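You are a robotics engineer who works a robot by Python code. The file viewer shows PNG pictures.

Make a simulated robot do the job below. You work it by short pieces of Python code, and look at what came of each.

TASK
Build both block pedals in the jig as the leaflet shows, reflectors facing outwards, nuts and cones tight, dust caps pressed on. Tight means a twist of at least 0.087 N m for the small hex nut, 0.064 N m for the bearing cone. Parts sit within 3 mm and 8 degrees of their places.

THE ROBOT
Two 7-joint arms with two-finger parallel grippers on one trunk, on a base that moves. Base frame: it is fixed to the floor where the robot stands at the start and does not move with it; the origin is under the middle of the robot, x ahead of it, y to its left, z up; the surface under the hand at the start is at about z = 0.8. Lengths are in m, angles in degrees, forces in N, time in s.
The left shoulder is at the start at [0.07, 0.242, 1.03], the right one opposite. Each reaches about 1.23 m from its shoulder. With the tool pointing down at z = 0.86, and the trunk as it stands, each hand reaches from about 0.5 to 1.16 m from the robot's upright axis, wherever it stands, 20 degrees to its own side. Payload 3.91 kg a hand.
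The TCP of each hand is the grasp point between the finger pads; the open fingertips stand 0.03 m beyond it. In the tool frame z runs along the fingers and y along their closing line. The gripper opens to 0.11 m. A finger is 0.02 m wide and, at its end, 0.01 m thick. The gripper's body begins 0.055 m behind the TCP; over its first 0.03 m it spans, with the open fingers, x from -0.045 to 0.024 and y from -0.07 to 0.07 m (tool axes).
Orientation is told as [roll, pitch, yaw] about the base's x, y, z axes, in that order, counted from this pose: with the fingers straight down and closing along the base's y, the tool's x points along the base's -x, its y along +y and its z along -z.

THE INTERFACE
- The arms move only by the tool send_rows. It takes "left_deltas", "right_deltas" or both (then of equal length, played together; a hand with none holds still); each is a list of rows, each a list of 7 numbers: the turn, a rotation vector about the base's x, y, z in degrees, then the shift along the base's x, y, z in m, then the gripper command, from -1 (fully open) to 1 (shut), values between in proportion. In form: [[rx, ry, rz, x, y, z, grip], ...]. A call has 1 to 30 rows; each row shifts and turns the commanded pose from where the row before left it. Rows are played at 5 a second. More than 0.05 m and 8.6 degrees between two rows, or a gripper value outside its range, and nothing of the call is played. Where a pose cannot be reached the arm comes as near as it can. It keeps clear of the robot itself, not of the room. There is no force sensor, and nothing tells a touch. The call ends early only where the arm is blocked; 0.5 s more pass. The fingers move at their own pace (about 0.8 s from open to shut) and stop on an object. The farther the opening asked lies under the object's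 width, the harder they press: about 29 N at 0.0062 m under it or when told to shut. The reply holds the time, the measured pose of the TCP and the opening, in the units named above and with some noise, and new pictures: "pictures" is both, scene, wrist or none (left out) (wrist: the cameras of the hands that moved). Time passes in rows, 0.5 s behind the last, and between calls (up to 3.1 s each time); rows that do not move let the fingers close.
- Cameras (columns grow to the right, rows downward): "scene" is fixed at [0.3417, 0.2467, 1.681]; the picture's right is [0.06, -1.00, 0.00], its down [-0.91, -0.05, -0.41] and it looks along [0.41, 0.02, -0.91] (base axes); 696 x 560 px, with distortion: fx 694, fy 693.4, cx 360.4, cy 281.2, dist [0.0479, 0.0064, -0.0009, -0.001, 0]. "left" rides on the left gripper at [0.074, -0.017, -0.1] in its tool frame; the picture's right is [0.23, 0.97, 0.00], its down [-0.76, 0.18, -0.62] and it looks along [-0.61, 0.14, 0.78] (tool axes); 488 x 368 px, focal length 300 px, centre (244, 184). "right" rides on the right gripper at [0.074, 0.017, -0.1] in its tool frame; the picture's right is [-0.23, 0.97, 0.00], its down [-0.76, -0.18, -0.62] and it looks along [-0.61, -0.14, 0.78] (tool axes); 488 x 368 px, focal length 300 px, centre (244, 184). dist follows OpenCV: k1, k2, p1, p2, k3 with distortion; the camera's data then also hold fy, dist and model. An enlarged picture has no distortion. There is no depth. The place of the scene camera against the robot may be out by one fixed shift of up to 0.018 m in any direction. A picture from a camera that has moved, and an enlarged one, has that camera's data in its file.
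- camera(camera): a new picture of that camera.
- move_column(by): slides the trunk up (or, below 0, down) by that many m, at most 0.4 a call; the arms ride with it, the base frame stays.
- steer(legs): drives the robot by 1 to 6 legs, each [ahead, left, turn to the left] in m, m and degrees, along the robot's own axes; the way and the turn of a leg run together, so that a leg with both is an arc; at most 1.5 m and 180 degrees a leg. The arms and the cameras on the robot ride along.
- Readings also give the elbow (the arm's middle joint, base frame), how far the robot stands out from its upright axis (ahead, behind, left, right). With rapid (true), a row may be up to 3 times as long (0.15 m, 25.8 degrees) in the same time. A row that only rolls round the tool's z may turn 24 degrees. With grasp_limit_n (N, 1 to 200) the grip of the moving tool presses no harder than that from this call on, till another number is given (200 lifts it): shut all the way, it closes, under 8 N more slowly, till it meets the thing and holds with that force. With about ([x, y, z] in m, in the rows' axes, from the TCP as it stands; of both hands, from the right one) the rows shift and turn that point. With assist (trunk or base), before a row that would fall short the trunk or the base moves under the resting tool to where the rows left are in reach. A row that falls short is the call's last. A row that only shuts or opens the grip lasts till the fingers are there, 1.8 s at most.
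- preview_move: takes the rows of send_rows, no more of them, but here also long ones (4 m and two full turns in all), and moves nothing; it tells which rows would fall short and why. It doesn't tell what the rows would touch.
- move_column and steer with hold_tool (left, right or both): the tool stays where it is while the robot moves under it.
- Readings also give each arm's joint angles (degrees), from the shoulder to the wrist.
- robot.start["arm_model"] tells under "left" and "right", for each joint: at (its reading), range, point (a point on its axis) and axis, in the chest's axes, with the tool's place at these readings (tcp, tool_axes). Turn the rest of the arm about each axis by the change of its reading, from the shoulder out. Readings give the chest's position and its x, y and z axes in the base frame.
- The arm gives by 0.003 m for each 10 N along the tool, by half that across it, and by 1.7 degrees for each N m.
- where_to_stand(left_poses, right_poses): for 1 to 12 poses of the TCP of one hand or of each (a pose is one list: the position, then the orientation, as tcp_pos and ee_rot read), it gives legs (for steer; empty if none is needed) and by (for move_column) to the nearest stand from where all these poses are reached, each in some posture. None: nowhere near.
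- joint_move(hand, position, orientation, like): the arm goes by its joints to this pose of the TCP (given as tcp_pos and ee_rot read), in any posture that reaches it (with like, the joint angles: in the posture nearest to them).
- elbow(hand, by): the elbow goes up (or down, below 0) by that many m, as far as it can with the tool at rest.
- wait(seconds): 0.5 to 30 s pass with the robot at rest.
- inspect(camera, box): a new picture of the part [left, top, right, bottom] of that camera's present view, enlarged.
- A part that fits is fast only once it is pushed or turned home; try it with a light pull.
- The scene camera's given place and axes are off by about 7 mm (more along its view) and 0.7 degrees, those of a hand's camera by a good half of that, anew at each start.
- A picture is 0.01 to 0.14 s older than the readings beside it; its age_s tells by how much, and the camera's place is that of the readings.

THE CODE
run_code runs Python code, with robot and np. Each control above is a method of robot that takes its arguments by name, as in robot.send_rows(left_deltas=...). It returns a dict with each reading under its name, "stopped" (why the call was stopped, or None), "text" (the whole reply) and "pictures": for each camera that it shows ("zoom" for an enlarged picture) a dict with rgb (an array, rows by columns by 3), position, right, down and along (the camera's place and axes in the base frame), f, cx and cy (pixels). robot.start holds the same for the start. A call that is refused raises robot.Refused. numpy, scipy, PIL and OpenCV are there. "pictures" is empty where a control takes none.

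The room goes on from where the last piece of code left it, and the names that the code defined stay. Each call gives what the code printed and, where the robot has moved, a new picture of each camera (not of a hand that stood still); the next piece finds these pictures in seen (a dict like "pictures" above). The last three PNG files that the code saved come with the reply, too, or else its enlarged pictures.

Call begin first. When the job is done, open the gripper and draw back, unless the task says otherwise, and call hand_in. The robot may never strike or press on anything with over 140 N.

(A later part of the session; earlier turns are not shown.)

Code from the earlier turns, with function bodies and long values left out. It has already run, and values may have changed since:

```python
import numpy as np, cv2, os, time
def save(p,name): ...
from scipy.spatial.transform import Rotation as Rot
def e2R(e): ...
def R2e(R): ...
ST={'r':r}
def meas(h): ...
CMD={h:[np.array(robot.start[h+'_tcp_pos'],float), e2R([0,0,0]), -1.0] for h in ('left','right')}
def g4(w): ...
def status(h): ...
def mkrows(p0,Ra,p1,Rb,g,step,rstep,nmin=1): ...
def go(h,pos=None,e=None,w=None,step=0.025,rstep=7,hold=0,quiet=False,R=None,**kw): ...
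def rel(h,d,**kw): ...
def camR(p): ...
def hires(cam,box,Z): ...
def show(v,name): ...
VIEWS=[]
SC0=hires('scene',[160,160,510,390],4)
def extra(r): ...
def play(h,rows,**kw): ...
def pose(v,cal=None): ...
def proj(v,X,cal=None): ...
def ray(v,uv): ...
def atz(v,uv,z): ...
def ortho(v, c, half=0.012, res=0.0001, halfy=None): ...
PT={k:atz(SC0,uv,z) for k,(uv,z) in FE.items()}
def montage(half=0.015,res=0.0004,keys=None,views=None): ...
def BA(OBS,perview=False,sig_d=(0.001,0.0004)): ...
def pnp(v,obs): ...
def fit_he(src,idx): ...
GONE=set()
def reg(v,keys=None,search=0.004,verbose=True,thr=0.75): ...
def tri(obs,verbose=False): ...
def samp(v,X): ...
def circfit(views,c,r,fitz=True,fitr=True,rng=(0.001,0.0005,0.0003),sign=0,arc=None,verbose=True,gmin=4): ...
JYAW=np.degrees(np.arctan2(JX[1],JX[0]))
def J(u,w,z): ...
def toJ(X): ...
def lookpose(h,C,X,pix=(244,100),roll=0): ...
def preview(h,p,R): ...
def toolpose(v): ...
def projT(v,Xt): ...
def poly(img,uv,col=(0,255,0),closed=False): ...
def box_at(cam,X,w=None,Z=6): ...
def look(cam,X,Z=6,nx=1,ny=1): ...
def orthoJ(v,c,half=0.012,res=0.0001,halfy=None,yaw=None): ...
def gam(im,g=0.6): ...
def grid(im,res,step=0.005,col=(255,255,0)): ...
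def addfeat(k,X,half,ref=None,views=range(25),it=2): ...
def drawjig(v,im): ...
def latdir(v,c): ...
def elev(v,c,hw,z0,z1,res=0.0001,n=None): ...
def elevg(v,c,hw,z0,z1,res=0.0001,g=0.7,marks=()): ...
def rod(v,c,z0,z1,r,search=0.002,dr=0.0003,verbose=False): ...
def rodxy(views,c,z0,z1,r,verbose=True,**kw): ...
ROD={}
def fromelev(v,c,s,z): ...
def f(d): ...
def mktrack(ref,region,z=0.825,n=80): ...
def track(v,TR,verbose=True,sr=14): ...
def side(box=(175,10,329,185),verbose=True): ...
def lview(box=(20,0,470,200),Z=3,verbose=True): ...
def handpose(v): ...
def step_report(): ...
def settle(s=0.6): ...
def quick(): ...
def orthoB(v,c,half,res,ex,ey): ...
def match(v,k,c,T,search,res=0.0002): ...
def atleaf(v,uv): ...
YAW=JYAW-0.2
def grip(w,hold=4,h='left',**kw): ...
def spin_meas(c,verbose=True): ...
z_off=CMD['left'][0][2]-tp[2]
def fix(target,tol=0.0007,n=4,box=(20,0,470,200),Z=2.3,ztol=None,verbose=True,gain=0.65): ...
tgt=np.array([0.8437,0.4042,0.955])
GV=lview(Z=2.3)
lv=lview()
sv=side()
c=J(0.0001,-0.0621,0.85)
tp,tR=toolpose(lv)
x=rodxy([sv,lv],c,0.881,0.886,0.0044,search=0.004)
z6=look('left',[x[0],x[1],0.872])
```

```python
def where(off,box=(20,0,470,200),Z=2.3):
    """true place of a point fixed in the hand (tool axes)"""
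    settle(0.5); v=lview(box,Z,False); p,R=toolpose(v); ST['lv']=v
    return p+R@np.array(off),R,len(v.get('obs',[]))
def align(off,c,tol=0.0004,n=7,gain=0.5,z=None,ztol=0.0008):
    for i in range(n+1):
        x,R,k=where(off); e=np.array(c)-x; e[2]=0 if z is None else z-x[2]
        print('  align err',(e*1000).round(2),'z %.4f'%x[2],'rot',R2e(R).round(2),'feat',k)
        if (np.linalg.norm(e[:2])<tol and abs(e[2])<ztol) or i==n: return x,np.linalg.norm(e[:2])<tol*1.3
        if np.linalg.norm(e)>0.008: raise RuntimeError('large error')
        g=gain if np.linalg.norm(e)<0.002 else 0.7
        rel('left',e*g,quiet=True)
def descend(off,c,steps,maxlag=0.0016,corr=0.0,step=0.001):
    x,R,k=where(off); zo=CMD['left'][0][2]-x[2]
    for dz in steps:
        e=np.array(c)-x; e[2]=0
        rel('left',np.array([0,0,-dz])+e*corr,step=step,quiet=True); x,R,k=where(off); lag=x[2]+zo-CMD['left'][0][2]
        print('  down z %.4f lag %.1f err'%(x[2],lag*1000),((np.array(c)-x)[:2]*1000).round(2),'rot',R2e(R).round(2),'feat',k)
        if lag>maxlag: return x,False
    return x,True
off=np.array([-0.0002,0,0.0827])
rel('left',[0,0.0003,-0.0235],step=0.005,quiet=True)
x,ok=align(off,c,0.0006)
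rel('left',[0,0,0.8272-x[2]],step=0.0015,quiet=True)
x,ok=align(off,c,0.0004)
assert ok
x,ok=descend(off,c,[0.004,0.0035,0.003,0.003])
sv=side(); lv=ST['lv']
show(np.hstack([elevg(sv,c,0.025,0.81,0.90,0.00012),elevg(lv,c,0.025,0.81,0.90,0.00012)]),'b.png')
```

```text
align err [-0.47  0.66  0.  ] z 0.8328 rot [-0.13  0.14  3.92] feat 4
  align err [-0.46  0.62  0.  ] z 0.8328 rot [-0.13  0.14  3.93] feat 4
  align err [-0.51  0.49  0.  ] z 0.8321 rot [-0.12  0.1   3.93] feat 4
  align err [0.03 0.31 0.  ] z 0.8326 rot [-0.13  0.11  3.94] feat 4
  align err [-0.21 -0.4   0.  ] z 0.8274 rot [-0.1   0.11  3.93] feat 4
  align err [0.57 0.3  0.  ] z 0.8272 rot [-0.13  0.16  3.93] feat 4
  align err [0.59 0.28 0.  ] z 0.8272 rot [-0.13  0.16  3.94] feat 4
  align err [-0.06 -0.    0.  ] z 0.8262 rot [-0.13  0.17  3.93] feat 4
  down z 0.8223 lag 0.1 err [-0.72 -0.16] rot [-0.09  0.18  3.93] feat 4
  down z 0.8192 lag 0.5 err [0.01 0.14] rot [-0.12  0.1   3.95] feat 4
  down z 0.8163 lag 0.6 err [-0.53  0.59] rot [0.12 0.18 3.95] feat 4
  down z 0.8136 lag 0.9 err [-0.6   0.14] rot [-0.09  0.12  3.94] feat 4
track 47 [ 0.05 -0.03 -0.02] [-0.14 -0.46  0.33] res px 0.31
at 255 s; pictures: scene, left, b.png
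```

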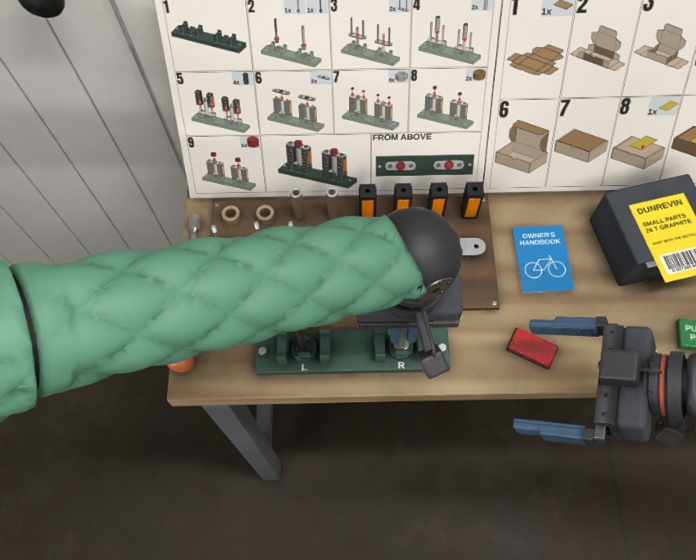

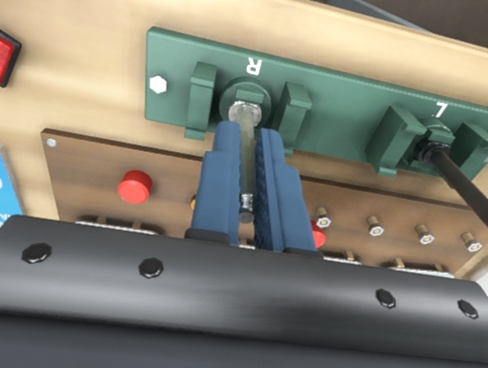

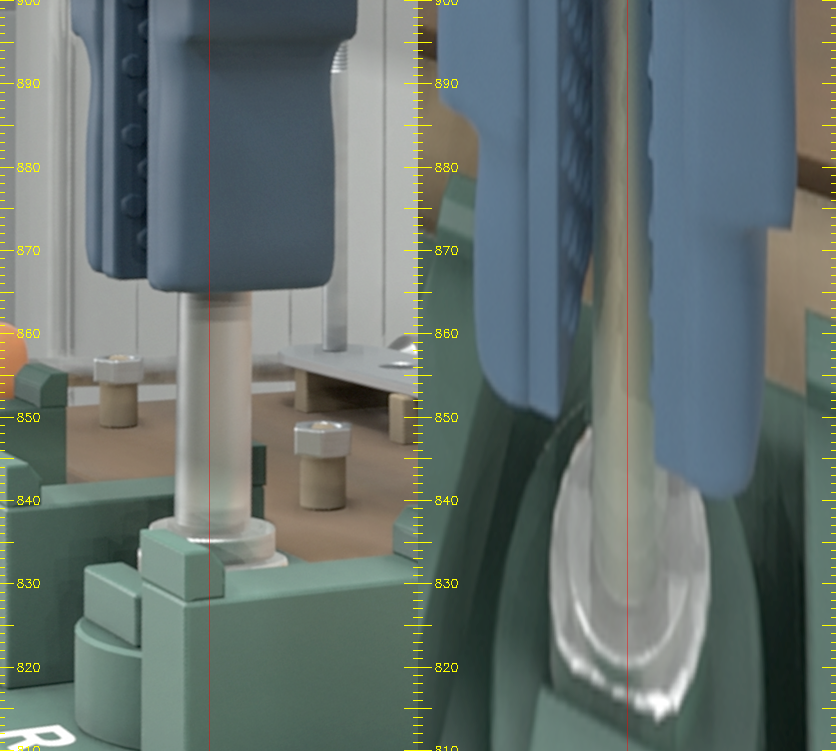

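```python
x,ok=descend(off,c,[0.0015],corr=0.5)
grip(0.013,hold=3); grip(0.03,hold=3)
rel('left',[0,0,0.09],step=0.012); settle()
sv=side(); lv=lview()
for zz in ((0.845,0.855),(0.895,0.905)): rodxy([sv,lv],c,*zz,0.0044)
show(np.hstack([elevg(sv,c,0.025,0.81,0.93,0.00012),elevg(lv,c,0.025,0.81,0.93,0.00012)]),'b.png')
circfit([10,20,21,22,23,24],PT['h1'],0.0048); circfit([10,20,21,22,23,24],PT['h2'],0.0048)
def pair(a,b):
    m=(a+b)/2; d=a-b; return m,np.degrees(np.arctan2(-d[0],d[1]))
m,yw=pair(ROD['s1a'][0],ROD['s1b'][0]); print(m,yw)
go('left',[0.72,0.33,1.0],w=0.076,quiet=True)
tgt=np.array([m[0],m[1],0.945]); go('left',tgt+[0,0,0.03],[0,0,yw+0.2]); go('left',tgt,step=0.01); v=fix(tgt,0.0015)
rel('left',[0,0,-0.055],step=0.01); tgt[2]=0.89; v=fix(tgt,0.0006); show(v,'a.png')
```

```text
down z 0.8135 lag 1.4 err [-0.3   0.11] rot [-0.1   0.04  3.94] feat 4
opening 0.0127
opening 0.0299
left t=260.9 pos=[0.6545 0.2061 0.9836] rot=[-0.2, 0.2, 4.0] open=0.0299 err(mm)=[ 2.  -3.1 -2.5] rerr=[-0.2  0.2 -0.1] q=[-41.1, 137.1, 46.8, 118.8, 118.2, -70.3, 61.5]
track 48 [ 0.05 -0.03 -0.01] [-0.1  -0.35  0.32] res px 0.3
reg 14 d [-0.01 -0.06 -0.05] [ 0.8 -0.8 -1.1] res 0.071
rodxy [0.6535 0.2078] J [  0.55 -62.13] res [-0.  0.] d [9.05, 9.4] sc [0.83, 0.59]
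rodxy [0.6538 0.2077] J [  0.81 -62.3 ] res [-0.  0.] d [8.65, 8.95] sc [0.77, 0.24]
circ [0.7803 0.4263 0.8199] d=9.53 n 402 med 0.103 inl 0.57
circ [0.7887 0.3291 0.8202] d=9.61 n 345 med 0.098 inl 0.59
[0.7805 0.4262 0.8725] 8.075764294896683
left t=264.8 pos=[0.78   0.4237 0.9737] rot=[-0.1, 0.4, 8.3] open=0.0761 err(mm)=[-0.5 -2.5 -1.3] rerr=[-0.2  0.4  0. ] q=[-44.8, 127.7, 41.7, 98.4, 114.6, -77.4, 40.3]
left t=266.0 pos=[0.7814 0.4244 0.9431] rot=[-0.1, 0.3, 8.3] open=0.0761 err(mm)=[ 0.9 -1.8 -1.9] rerr=[-0.1  0.3  0. ] q=[-46.5, 127.8, 40.8, 99.0, 113.4, -74.9, 40.8]
  fix err mm [-1.94  2.24  1.55] feat 5 rot [0.21 0.3  8.35]
  fix err mm [-0.51  1.76  0.42] feat 5 rot [0.22 0.32 8.31]
  fix err mm [-0.22 -0.38  0.  ] feat 5 rot [0.06 0.21 8.32]
left t=270.9 pos=[0.7793 0.4263 0.8888] rot=[-0.1, 0.4, 8.3] open=0.0761 err(mm)=[ 0.4 -2.5 -2.5] rerr=[-0.2  0.4  0. ] q=[-49.5, 127.6, 39.1, 99.9, 111.3, -70.5, 41.5]
  fix err mm [-0.47 -1.55  1.04] feat 3 rot [-0.1   0.29  8.27]
  fix err mm [-0.63 -0.25 -0.06] feat 3 rot [-0.09  0.3   8.3 ]
  fix err mm [0.1  0.35 0.94] feat 3 rot [-0.09  0.34  8.3 ]
  fix err mm [-0.08  0.17  0.35] feat 3 rot [-0.11  0.31  8.28]
at 275 s; pictures: scene, left, b.png, a.png
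```

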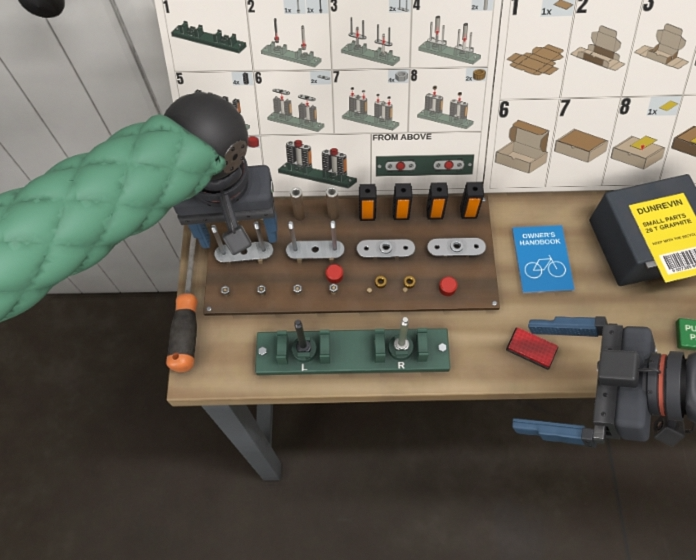

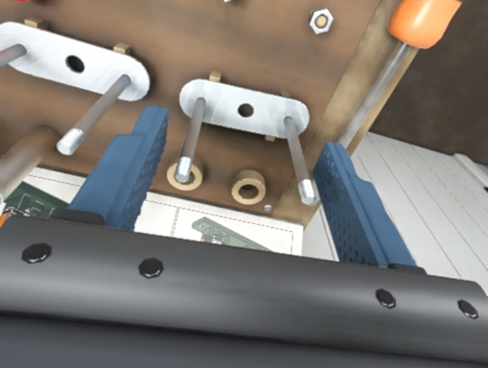

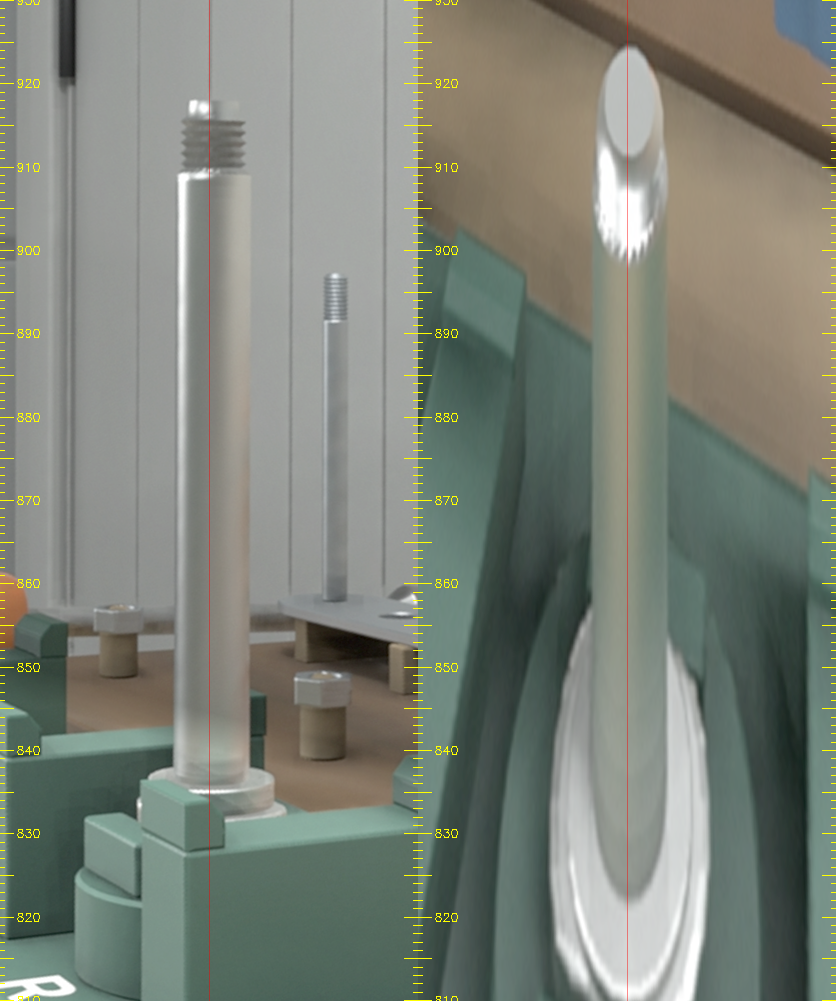

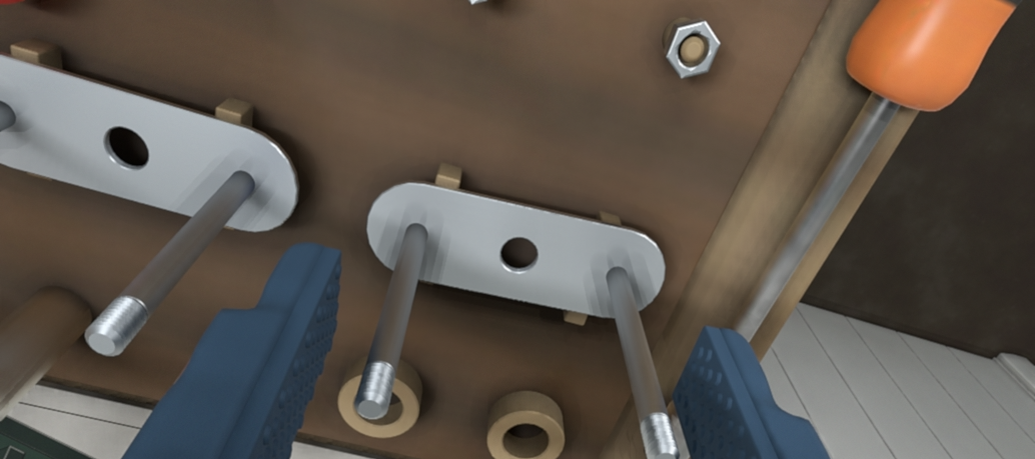

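```python
grip(0.066); grip(0.05,hold=5,grasp_limit_n=7); grip(0.045,hold=3,grasp_limit_n=200)
settle(); GV=lview(Z=2.3); tp,tR=toolpose(GV); print(tp)
hc,_=circfit([GV],[0.7803,0.4263,0.8200],0.00478,fitz=False); offP=tR.T@(hc-tp); print('hole in tool',offP*1000)
GONE.add('h1')
rel('left',[0,0,0.015],step=0.004,quiet=True); rel('left',[0,0,0.115],step=0.02,quiet=True)
go('left',J(0,0.0621,1.02),[0,-0.2,JYAW+0.2],step=0.02)
rel('left',[0,0,-0.017],step=0.006); settle()
c=J(0.0003,0.0622,0.9175)
def heldhole(off,r,Z=6):
    lv=lview(); tp,tR=toolpose(lv); X=tp+tR@off
    z6=look('left',X,Z,2,1); z6['d']=np.r_[Rot.from_matrix(pose(lv)[1]@pose(z6)[1].T).as_rotvec(),pose(lv)[0]-pose(z6)[0]]
    hc,_=circfit([z6],X,r,fitz=False); return tR.T@(hc-tp),lv,z6
o2,lv,z6=heldhole(offP,0.00478); print(o2*1000); tp,tR=toolpose(lv); X=tp+tR@o2; print(X,c)
sv=side((175,30,329,205))
show(np.hstack([elevg(sv,c,0.035,0.89,0.98,0.00012),cv2.resize(grid(gam(orthoJ(lv,X,0.045,0.00012),0.9),0.00012),(751,751))]),'b.png')
```

```text
opening 0.0661
opening 0.0596
opening 0.059
reg 3 d [ 0.02 -0.03  0.01] [0.6 0.4 0.1] res 0.18
[0.7804 0.4258 0.8902]
circ [0.78   0.4256 0.82  ] d=9.76 n 72 med 0.074 inl 0.76
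hole in tool [ 0.4159 -0.2105 70.1979]
left t=285.1 pos=[0.644  0.3298 1.0182] rot=[0.1, -0.2, 4.7] open=0.059 err(mm)=[ 0.1 -1.9 -1.8] rerr=[0.1 0.  0.3] q=[-34.8, 124.7, 43.3, 118.2, 115.5, -79.4, 52.9]
left t=286.1 pos=[0.6447 0.3289 1.0003] rot=[0.1, -0.2, 4.7] open=0.059 err(mm)=[ 0.8 -2.8 -2.7] rerr=[0.1 0.  0.3] q=[-35.7, 124.6, 42.4, 118.9, 114.4, -77.9, 53.3]
reg 12 d [-0.06 -0.   -0.02] [ 0.5 -1.2 -0.5] res 0.024
circ [0.6454 0.3297 0.9305] d=9.78 n 71 med 0.024 inl 0.85
[ 0.3905 -0.2813 70.1978]
[0.6454 0.3297 0.9305] [0.6442 0.3318 0.9175]
track 47 [ 0.01 -0.06 -0.  ] [0.02 0.61 0.17] res px 0.28
at 287 s; pictures: scene, left, b.png
```

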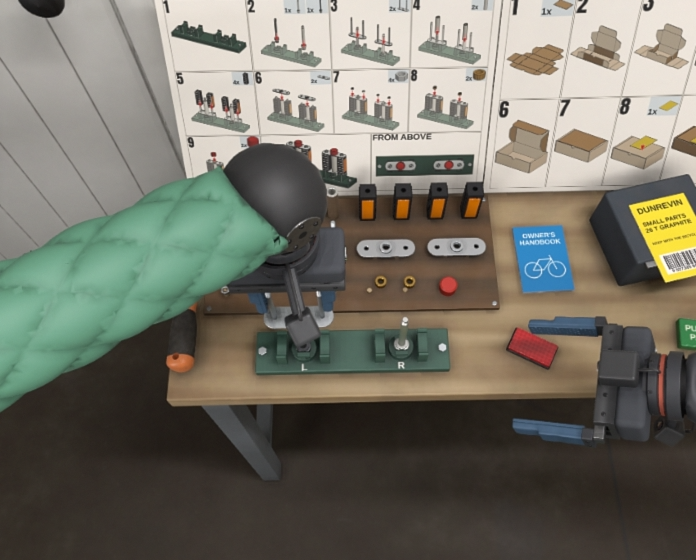

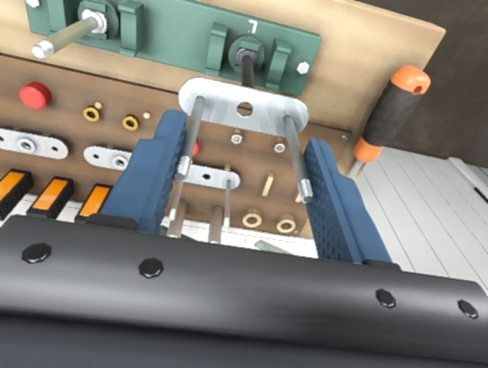

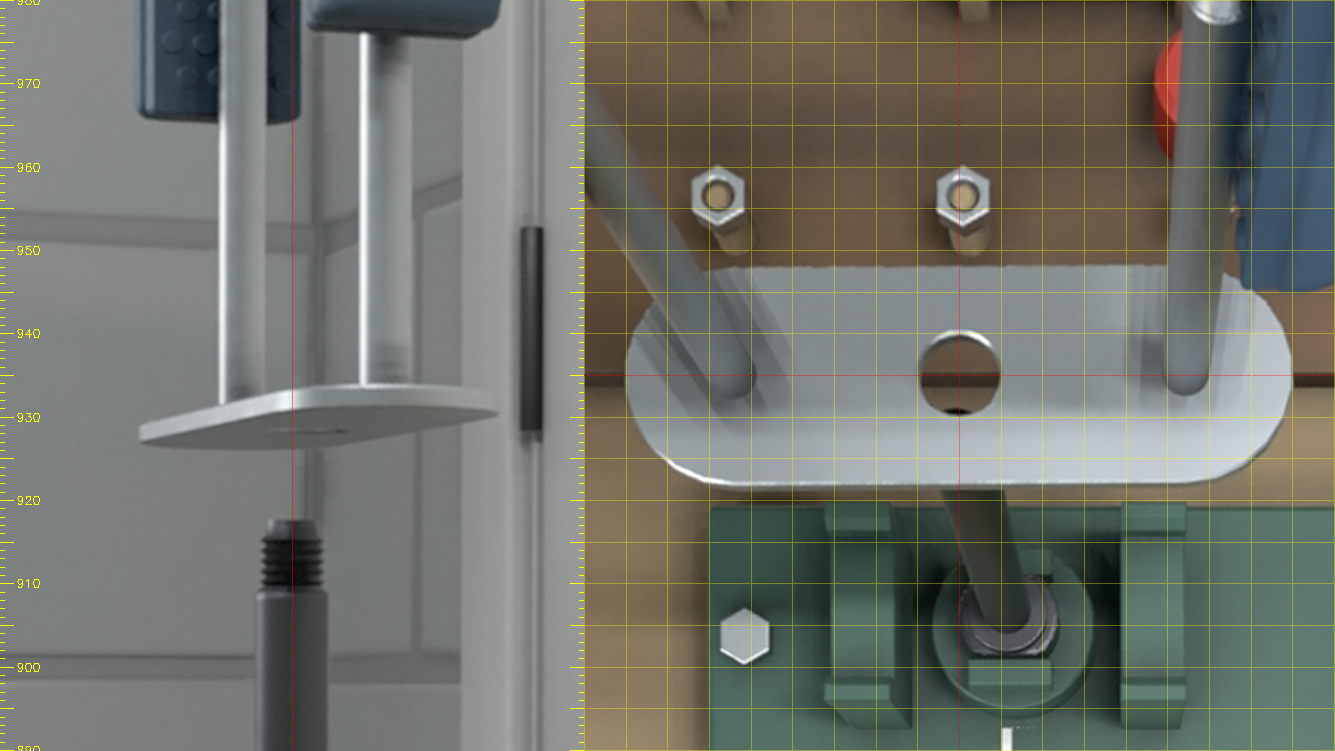

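```python
offP=o2
e=c-X; rel('left',[e[0]*0.8,e[1]*0.8,0.9225-X[2]],[ ] if False else None,step=0.002,quiet=True) if False else go('left',CMD['left'][0]+[e[0]*0.8,e[1]*0.8,0.9225-X[2]],[0,-0.2,JYAW-0.1],step=0.002,quiet=True)
x,ok=align(offP,c,0.0006); assert ok
x,ok=descend(offP,c,[0.003,0.003,0.0025],corr=0.5); assert ok
x,ok=align(offP,c,0.00035)
x,ok=descend(offP,c,[0.002,0.002,0.003,0.004],corr=0.4)
sv=side(); lv=ST['lv']
show(np.hstack([elevg(sv,c,0.03,0.87,0.95,0.00012),elevg(lv,c,0.03,0.87,0.95,0.00012)]),'b.png')
```

```text
align err [-0.59  1.48  0.  ] z 0.9234 rot [ 0.1  -0.1   4.19] feat 12
  align err [-0.77  0.62  0.  ] z 0.9237 rot [ 0.11 -0.07  4.18] feat 13
  align err [ 0.02 -0.22  0.  ] z 0.9236 rot [ 0.1  -0.07  4.18] feat 12
  down z 0.9204 lag -0.2 err [ 0.49 -0.71] rot [ 0.11 -0.08  4.2 ] feat 12
  down z 0.9167 lag -0.9 err [-0.2   0.51] rot [ 0.09 -0.13  4.17] feat 12
  down z 0.9141 lag -1.1 err [-0.71 -0.86] rot [ 0.09 -0.09  4.19] feat 12
  align err [-0.71 -0.85  0.  ] z 0.9141 rot [ 0.1  -0.1   4.18] feat 12
  align err [-0.7  -0.85  0.  ] z 0.9141 rot [ 0.1  -0.09  4.18] feat 12
  align err [0.62 0.02 0.  ] z 0.9140 rot [ 0.09 -0.13  4.17] feat 12
  align err [0.43 0.16 0.  ] z 0.9141 rot [ 0.09 -0.12  4.18] feat 12
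  align err [0.44 0.17 0.  ] z 0.9141 rot [ 0.09 -0.12  4.18] feat 12
  align err [0.44 0.15 0.  ] z 0.9141 rot [ 0.09 -0.12  4.18] feat 12
  align err [-0.83  0.23  0.  ] z 0.9143 rot [ 0.08 -0.06  4.19] feat 12
  align err [-0.83  0.25  0.  ] z 0.9143 rot [ 0.09 -0.06  4.19] feat 12
  down z 0.9115 lag -0.8 err [0.67 0.71] rot [ 0.1  -0.06  4.19] feat 12
  down z 0.9099 lag -0.4 err [ 0.87 -0.46] rot [ 0.08 -0.08  4.17] feat 12
  down z 0.9064 lag -0.9 err [-0.34  0.14] rot [ 0.1  -0.1   4.18] feat 12
  down z 0.9037 lag 0.4 err [ 0.32 -0.24] rot [ 0.12 -0.09  4.19] feat 12
track 52 [ 0.02 -0.06  0.01] [0.02 0.53 0.18] res px 0.3
at 309 s; pictures: scene, left, b.png
```

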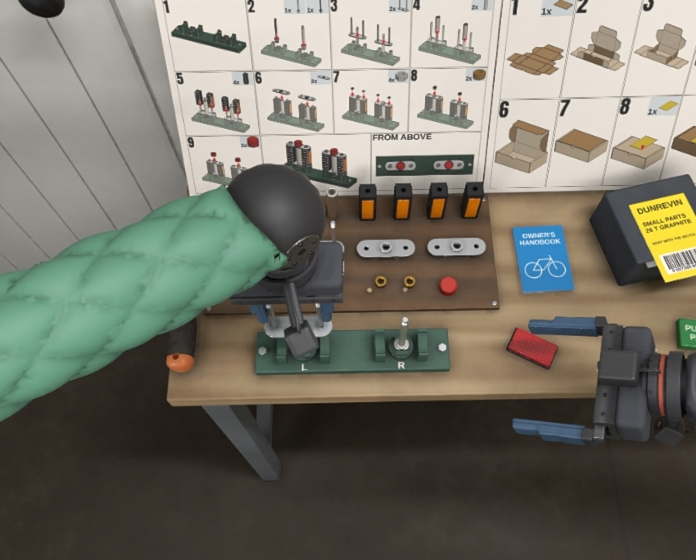

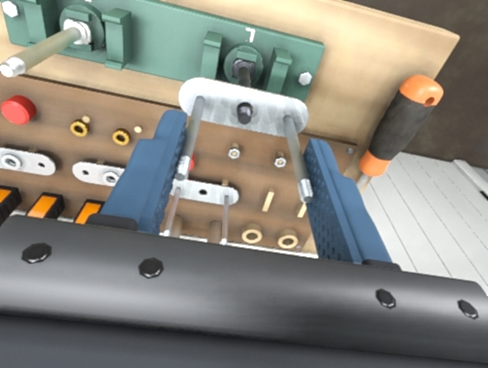

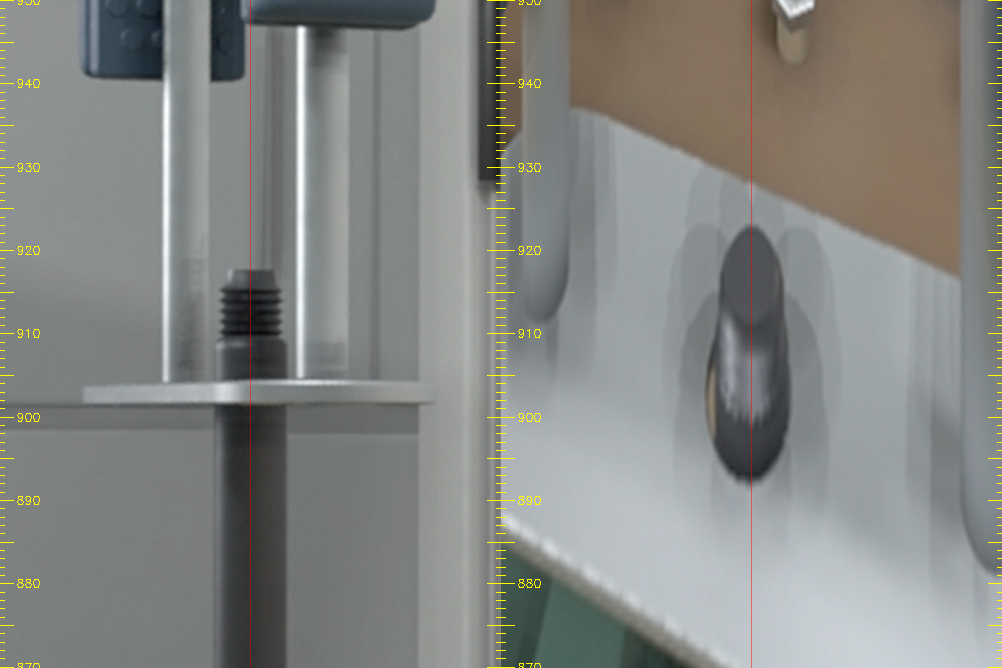

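```python
c=J(0.0002,0.0622,0.9175)
x,ok=descend(offP,c,[0.014,0.014,0.014,0.013],corr=0.4,step=0.002,maxlag=0.0025); assert ok
x,ok=descend(offP,c,[x[2]-0.843,0.003,0.003],corr=0.4,maxlag=0.002)
sv=side(); lv=ST['lv']
show(np.hstack([elevg(sv,c,0.035,0.82,0.90,0.00012),cv2.resize(grid(gam(orthoJ(lv,[c[0],c[1],0.8385],0.045,0.00012),0.9),0.00012),(668,668))]),'b.png')
```

```text
down z 0.8880 lag -1.6 err [0.15 0.03] rot [ 0.1  -0.11  4.19] feat 11
  down z 0.8736 lag -2.1 err [0.12 0.46] rot [ 0.11 -0.07  4.19] feat 10
  down z 0.8598 lag -1.9 err [-0.13  0.46] rot [ 0.1  -0.09  4.2 ] feat 9
  down z 0.8464 lag -2.2 err [ 0.02 -0.57] rot [ 0.09 -0.09  4.19] feat 9
  down z 0.8430 lag -0.0 err [-0.31  0.23] rot [ 0.1  -0.09  4.19] feat 9
  down z 0.8409 lag 0.9 err [0.24 0.77] rot [ 0.13 -0.11  4.19] feat 8
  down z 0.8387 lag 1.7 err [ 0.12 -0.12] rot [-0.05 -0.06  4.2 ] feat 8
track 43 [ 0.03 -0.03  0.  ] [0.01 0.39 0.11] res px 0.29
at 323 s; pictures: scene, left, b.png
```

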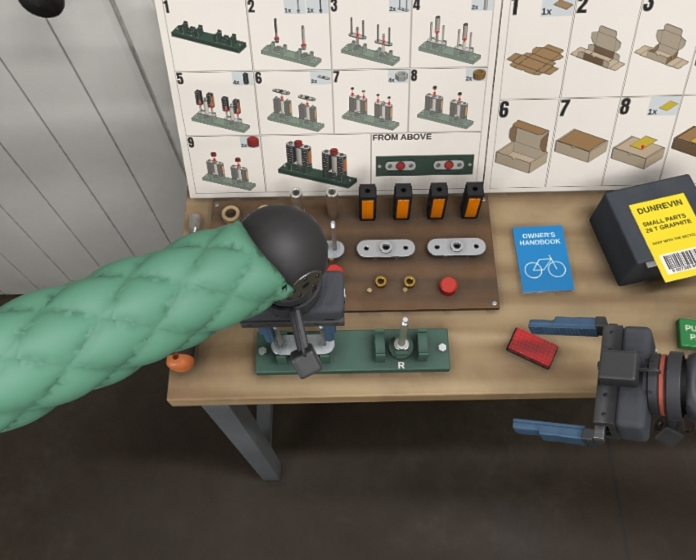

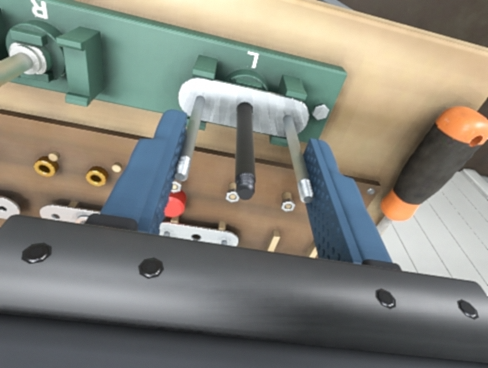

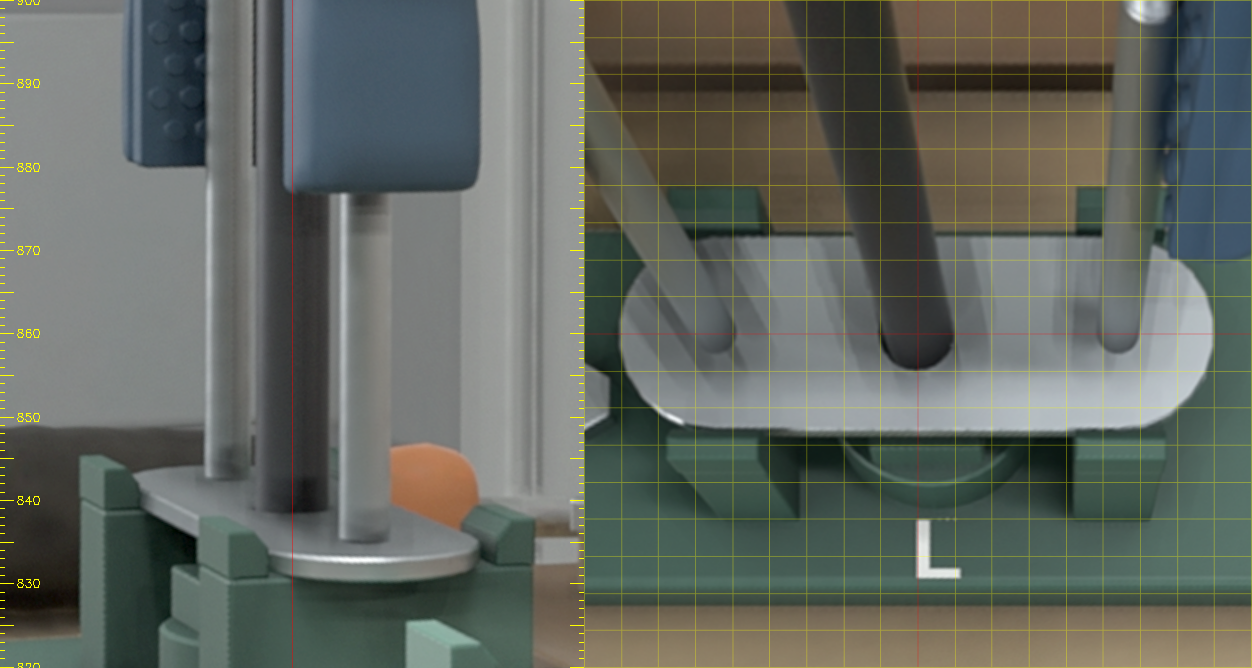

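```python
x,ok=descend(offP,c,[0.001],corr=0.0)
grip(0.064,hold=3); grip(0.076,hold=3)
rel('left',[0,0,0.085],step=0.012,quiet=True); settle()
sv=side(); lv=lview()
for w in (0.027,0,-0.027): rodxy([sv,lv],J(0.0002,0.0622+w,0),0.88,0.895,0.003 if w else 0.0044)
m,yw=pair(ROD['s2a'][0],ROD['s2b'][0]); print(m,yw)
tgt=np.array([m[0],m[1],0.945]); go('left',tgt+[0,0,0.045],[0,-0.2,yw],quiet=True); go('left',tgt,step=0.01,quiet=True); v=fix(tgt,0.0018)
rel('left',[0,0,-0.055],step=0.01,quiet=True); tgt[2]=0.89; v=fix(tgt,0.0007); show(v,'a.png')
assert np.linalg.norm((toolpose(v)[0]-tgt)[:2])<0.0012
grip(0.066); grip(0.05,hold=5,grasp_limit_n=7); grip(0.045,hold=3,grasp_limit_n=200)
settle(); GV=lview(Z=2.3); tp,tR=toolpose(GV); print(tp)
hc,_=circfit([GV],[0.7887,0.3291,0.8201],0.00478,fitz=False); offP=tR.T@(hc-tp); print('hole in tool',offP*1000)
GONE.add('h2')
rel('left',[0,0,0.015],step=0.004,quiet=True); rel('left',[0,0,0.115],step=0.02,quiet=True)
go('left',J(0,-0.0621,1.02),[0,-0.2,JYAW],step=0.02)
rel('left',[0,0,-0.017],step=0.006); settle()
c=J(0.0006,-0.0622,0.9175)
o2,lv,z6=heldhole(offP,0.00478); print(o2*1000); tp,tR=toolpose(lv); X=tp+tR@o2; print(X,c)
sv=side((175,30,329,205))
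show(np.hstack([elevg(sv,c,0.035,0.89,0.98,0.00012),cv2.resize(grid(gam(orthoJ(lv,X,0.045,0.00012),0.9),0.00012),(751,751))]),'b.png')
```

```text
down z 0.8387 lag 1.0 err [ 0.07 -0.18] rot [-0.02 -0.06  4.21] feat 8
opening 0.0639
opening 0.0756
track 45 [ 0.02 -0.08  0.01] [0.   0.65 0.14] res px 0.31
reg 12 d [-0.01  0.03 -0.02] [ 0.1  0.5 -0.1] res 0.048
rodxy [0.6439 0.3603] J [ 2.04 90.63] res [-0.  0.] d [6.6, 5.8] sc [0.71, 0.52]
rodxy [0.6455 0.3321] J [ 1.59 62.45] res [-0.  0.] d [9.2, 9.05] sc [0.85, 0.52]
rodxy [0.6462 0.3047] J [ 0.26 34.99] res [-0. -0.] d [5.75, 6.3] sc [0.81, 0.33]
[0.7889 0.3289 0.8725] 4.2219483562859415
  fix err mm [-2.34  3.37  4.94] feat 6 rot [-0.1   0.04  4.16]
  fix err mm [-1.25  0.78  1.71] feat 6 rot [-0.12  0.05  4.15]
  fix err mm [-0.59  0.11  2.33] feat 4 rot [-0.06  0.02  4.18]
  fix err mm [-0.13  0.22  0.79] feat 4 rot [-0.04  0.04  4.17]
opening 0.066
opening 0.0594
opening 0.0588
reg 4 d [-0.02 -0.03 -0.06] [ 0.4 -0.9 -0.3] res 0.095
[0.789  0.3288 0.8898]
circ [0.7884 0.3286 0.8201] d=9.68 n 72 med 0.084 inl 0.68
hole in tool [ 0.7041 -0.0127 69.6846]
left t=349.2 pos=[0.6536 0.2053 1.0161] rot=[0.1, -0.2, 4.1] open=0.0588 err(mm)=[ 0.6 -2.5 -3.9] rerr=[ 0.1  0.  -0.1] q=[-39.2, 137.0, 47.9, 118.0, 120.0, -72.5, 60.9]
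left t=350.3 pos=[0.6532 0.2047 0.9983] rot=[0.1, -0.2, 4.1] open=0.0588 err(mm)=[ 0.2 -3.1 -4.7] rerr=[ 0.1  0.  -0.1] q=[-40.0, 137.2, 47.1, 118.6, 118.9, -71.1, 61.5]
reg 15 d [ 0.06 -0.04 -0.03] [ 1.5  0.5 -0.2] res 0.044
circ [0.6538 0.2056 0.9291] d=9.77 n 66 med 0.037 inl 0.82
[ 0.6658 -0.1278 69.6847]
[0.6538 0.2056 0.9291] [0.6536 0.2078 0.9175]
track 36 [ 0.04 -0.02 -0.02] [-0.12 -0.44  0.4 ] res px 0.24
at 351 s; pictures: scene, left, a.png, b.png
```

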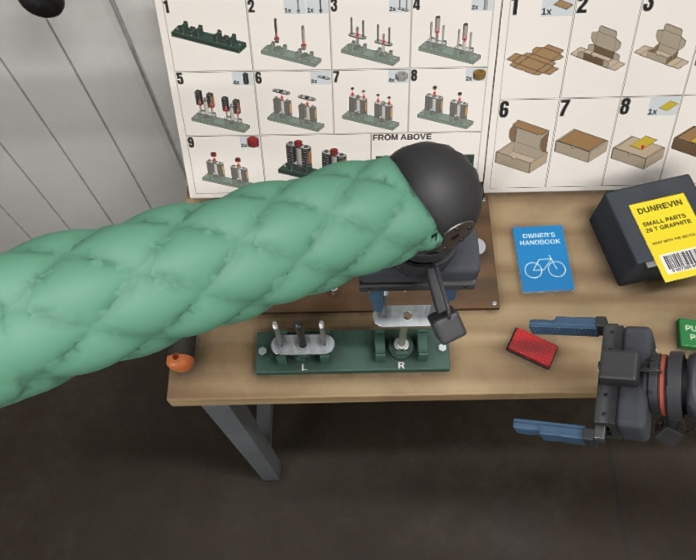

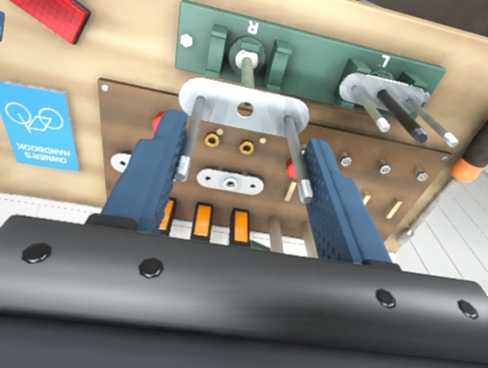

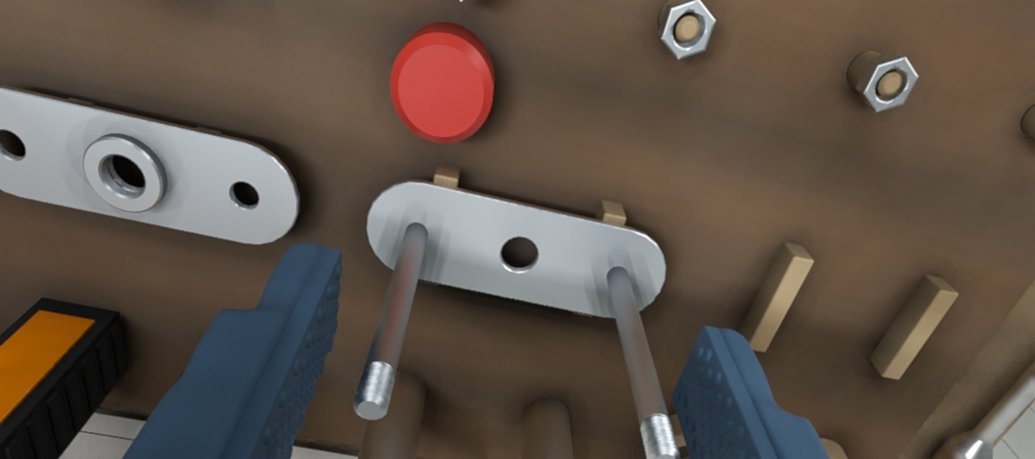

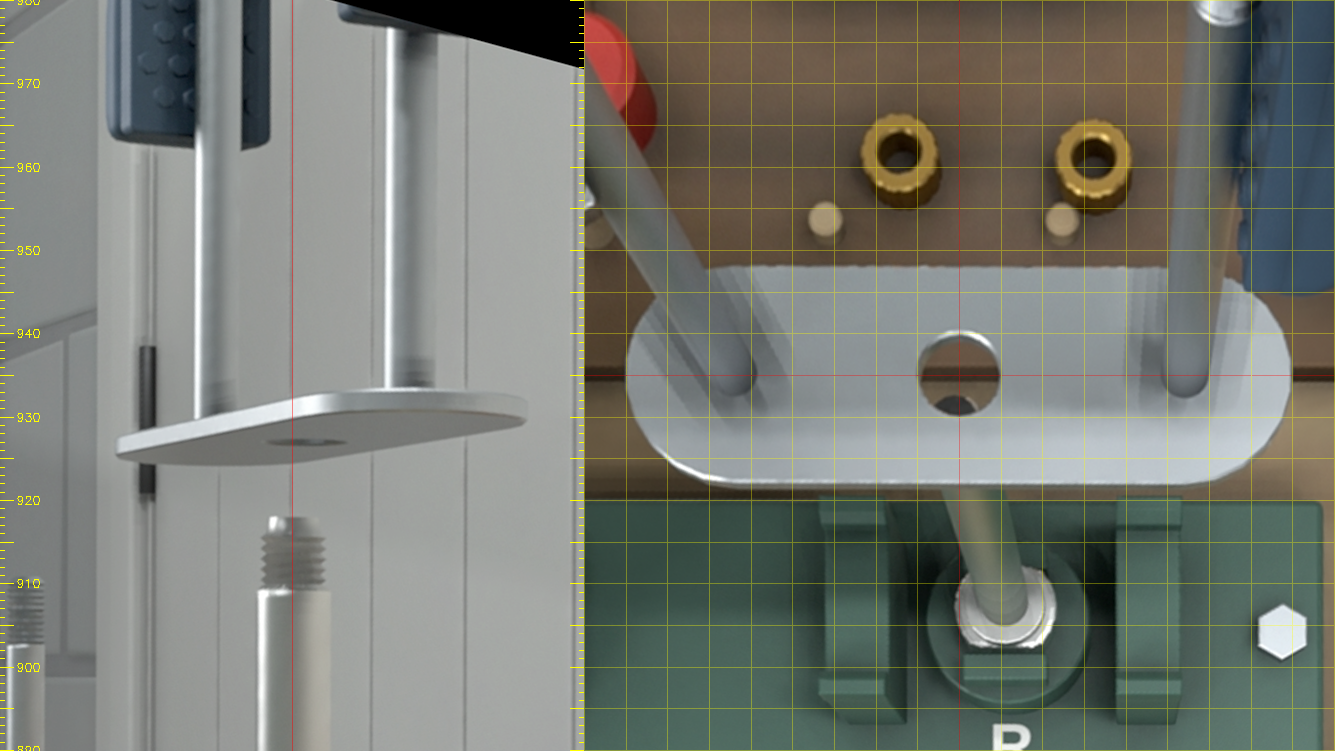

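```python
offP=o2; c=J(0.0001,-0.0622,0.9175)
e=c-X; rel('left',[e[0]*0.8,e[1]*0.8,0.9225-X[2]],step=0.002,quiet=True)
x,ok=align(offP,c,0.0007); assert ok
x,ok=descend(offP,c,[x[2]-0.919,0.003,0.0025],corr=0.4); assert ok
x,ok=align(offP,c,0.0005,n=4,gain=0.4)
x,ok=descend(offP,c,[0.002,0.002,0.003,0.004],corr=0.3,maxlag=0.002); assert ok
x,ok=descend(offP,c,[0.014,0.014,0.014,0.013],corr=0.4,step=0.002,maxlag=0.0025); assert ok
x,ok=descend(offP,c,[x[2]-0.843,0.003,0.003],corr=0.4,maxlag=0.002)
sv=side(); lv=ST['lv']
show(np.hstack([elevg(sv,c,0.035,0.82,0.90,0.00012),cv2.resize(grid(gam(orthoJ(lv,[c[0],c[1],0.8385],0.045,0.00012),0.9),0.00012),(668,668))]),'b.png')
```

```text
align err [ 0.03 -0.2   0.  ] z 0.9220 rot [ 0.03 -0.08  4.1 ] feat 15
  down z 0.9192 lag 0.2 err [-0.14 -0.1 ] rot [ 0.03 -0.15  4.1 ] feat 15
  down z 0.9152 lag -0.9 err [-1.52  0.51] rot [ 0.04 -0.12  4.1 ] feat 15
  down z 0.9134 lag -0.2 err [-1.16 -0.1 ] rot [ 0.01 -0.14  4.09] feat 15
  align err [-1.15 -0.1   0.  ] z 0.9134 rot [ 0.01 -0.15  4.09] feat 15
  align err [-1.16 -0.1   0.  ] z 0.9134 rot [ 0.01 -0.15  4.09] feat 15
  align err [ 0.61 -0.21  0.  ] z 0.9128 rot [-0.   -0.08  4.09] feat 14
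  align err [ 0.64 -0.16  0.  ] z 0.9129 rot [ 0.01 -0.08  4.09] feat 14
  align err [-0.29 -0.44  0.  ] z 0.9131 rot [ 0.01 -0.17  4.09] feat 15
  down z 0.9115 lag 0.4 err [ 0.29 -0.02] rot [ 0.   -0.15  4.08] feat 14
  down z 0.9085 lag -0.6 err [0.06 0.67] rot [ 0.02 -0.17  4.09] feat 14
  down z 0.9066 lag 0.5 err [0.71 0.12] rot [ 0.01 -0.13  4.08] feat 14
  down z 0.9027 lag 0.6 err [ 0.27 -0.49] rot [ 0.02 -0.1   4.1 ] feat 13
  down z 0.8872 lag -1.6 err [ 0.71 -0.33] rot [-0.   -0.14  4.09] feat 11
  down z 0.8722 lag -2.5 err [ 1.12 -0.38] rot [-0.01 -0.11  4.1 ] feat 8
  down z 0.8569 lag -3.8 err [-0.5  -1.14] rot [-0.02 -0.09  4.1 ] feat 8
  down z 0.8447 lag -3.1 err [0.28 0.67] rot [-0.03 -0.02  4.1 ] feat 7
  down z 0.8440 lag 0.9 err [-0.59  0.43] rot [ 0.02 -0.08  4.1 ] feat 7
  down z 0.8407 lag 0.7 err [-0.29  0.65] rot [ 0.01 -0.03  4.13] feat 7
  down z 0.8391 lag 2.1 err [-0.3   0.52] rot [-0.05  0.1   4.16] feat 6
track 34 [ 0.07 -0.01  0.  ] [-0.08 -0.23  0.14] res px 0.28
at 382 s; pictures: scene, left, b.png
```

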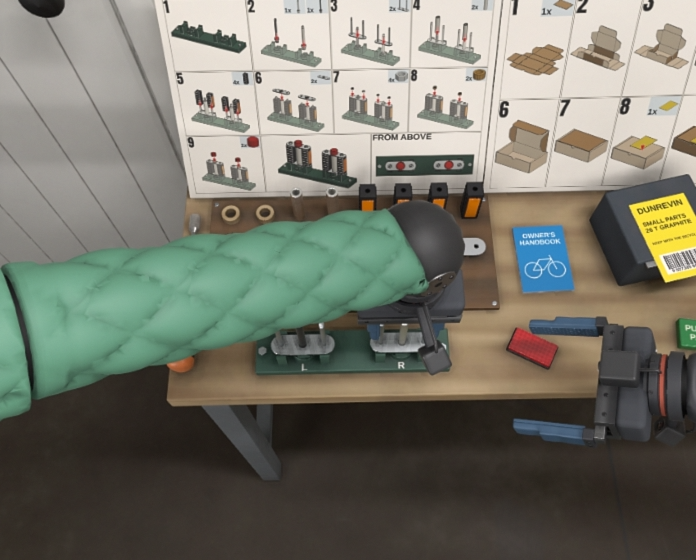

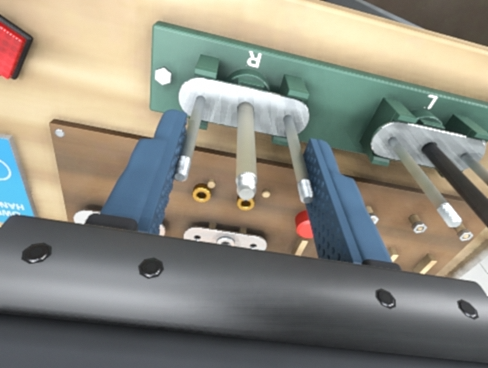

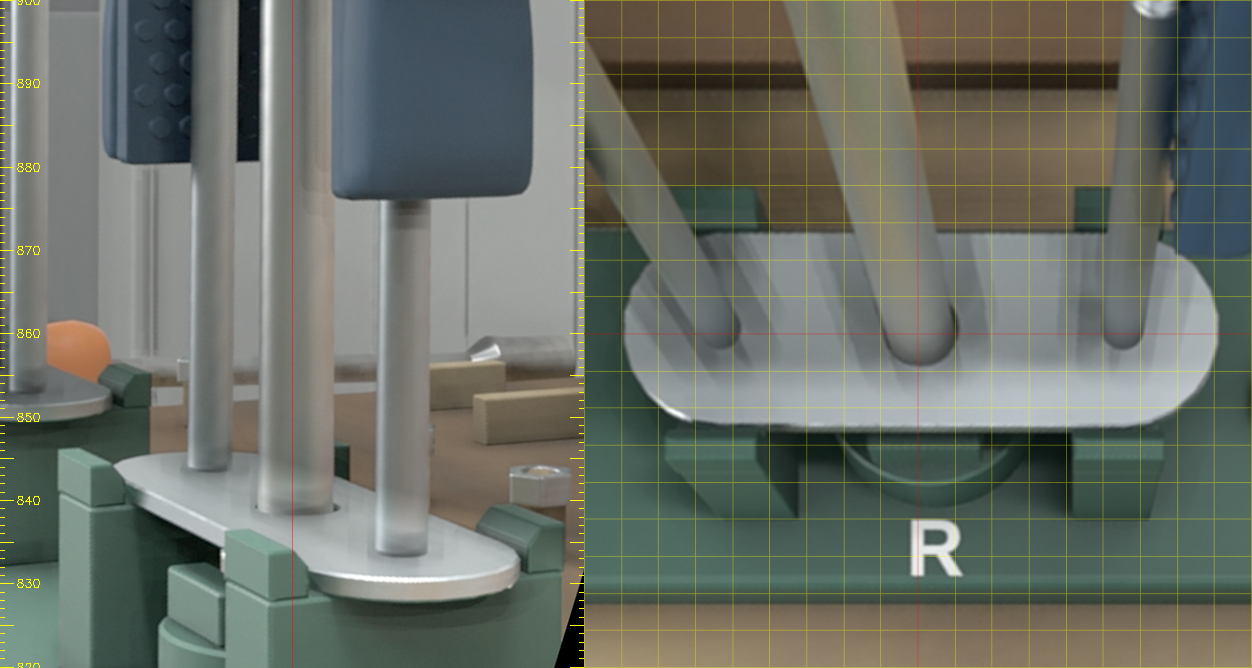

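```python
x,ok=descend(offP,c,[0.001],corr=0.5)
grip(0.064,hold=3); grip(0.076,hold=3)
rel('left',[0,0,0.085],step=0.012,quiet=True)
NV=[]
for p,yw in ((J(0.02,-0.03,1.0),0),(J(0.03,0.0,1.0),60),(J(0.03,0.06,1.0),0),(J(0.03,0.04,1.0),-60),(J(0.11,0.12,1.0),0)):
    go('left',p,[0,-0.1,JYAW+yw],w=0.11,quiet=True); settle(0.8); NV.append(reg(hires('left',[0,0,488,245],2.8)))
go('left',[0.62,0.52,1.02],[0,-0.1,JYAW],quiet=True); settle()
SC2=hires('scene',[190,170,510,385],4); SC2['d']=SC0['d']; show(SC2,'a.png')
sv=side()
VIEWS+=NV
RP={}
for nm,w0 in (('L',0.0622),('R',-0.0622)):
    for k,w in (('a',0.027),('s',0),('b',-0.027)):
        print(nm+k,end=' '); RP[nm+k]=rodxy(NV[:4]+[SC2],J(0.0002,w0+w,0),0.885,0.90,0.003 if w else 0.0045,search=0.0012)
        rod(sv,RP[nm+k],0.885,0.90,0.003 if w else 0.0044,search=0.0012,verbose=True)
show(np.vstack([np.hstack([cv2.resize(v['img'],None,fx=0.5,fy=0.5,interpolation=cv2.INTER_AREA) for v in NV[i:i+2]]) for i in (0,2)]),'b.png')
```

```text
down z 0.8391 lag 0.9 err [-0.33  0.59] rot [-0.03 -0.07  4.17] feat 6
opening 0.0641
opening 0.0761
reg 14 d [-0.05 -0.05  0.04] [ 0.1 -0.8 -0.4] res 0.041
reg 11 d [-0.02  0.02 -0.02] [-0.9  1.5 -1.6] res 0.122
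reg 12 d [-0.02 -0.12 -0.04] [-0.7  0.3  1.1] res 0.036
reg 17 d [-0.06  0.01 -0.04] [-0.1 -1.   0.5] res 0.039
reg 21 d [-0.    0.01 -0.07] [ 0.7 -0.1 -1.4] res 0.061
track 37 [ 0.02 -0.11  0.04] [-0.03  0.87  0.1 ] res px 0.32
La rodxy [0.6421 0.3591] J [ 0.2  89.61] res [ 0.03  0.05 -0.03  0.75 -0.21] d [5.65, 5.65, 5.8, 5.4, 5.75] sc [0.68, 0.73, 0.57, 0.0, 0.42]
rod right off 0.55 d 6.30 score 0.71
Ls rodxy [0.644  0.3316] J [ 0.05 62.06] res [-0.02 -0.03  0.16 -0.03 -0.07] d [8.7, 8.65, 8.5, 8.85, 8.85] sc [0.68, 1.08, 0.41, 2.39, 0.92]
rod right off 1.18 d 9.25 score 0.78
Lb rodxy [0.646  0.3049] J [ 0.12 35.26] res [ 0.02 -0.08 -0.03 -0.04  0.03] d [5.75, 5.8, 5.75, 5.8, 5.8] sc [0.51, 0.83, 1.53, 0.33, 0.45]
rod right off 0.20 d 5.80 score 0.88
Ra rodxy [0.6515 0.2341] J [  0.4  -35.79] res [ 0.03  0.01  1.28 -0.07 -0.08] d [5.9, 5.7, 5.4, 5.75, 5.7] sc [0.76, 1.49, 0.04, 1.35, 0.43]
rod right off 0.23 d 5.55 score 0.49
Rs rodxy [0.6532 0.2072] J [  0.11 -62.74] res [ 0.12  0.76  1.42 -0.01 -0.08] d [9.05, 8.35, 8.35, 8.85, 9.25] sc [0.81, 0.0, 0.0, 0.89, 0.21]
rod right off 0.33 d 8.65 score 0.65
Rb rodxy [0.6559 0.1799] J [  0.88 -90.12] res [-0.13  0.04  0.82 -1.16  0.1 ] d [5.8, 5.4, 5.4, 6.6, 5.6] sc [0.24, 0.0, 0.0, 0.41, 0.28]
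rod right off -0.33 d 5.55 score 0.61
at 405 s; pictures: scene, left, a.png, b.png
```

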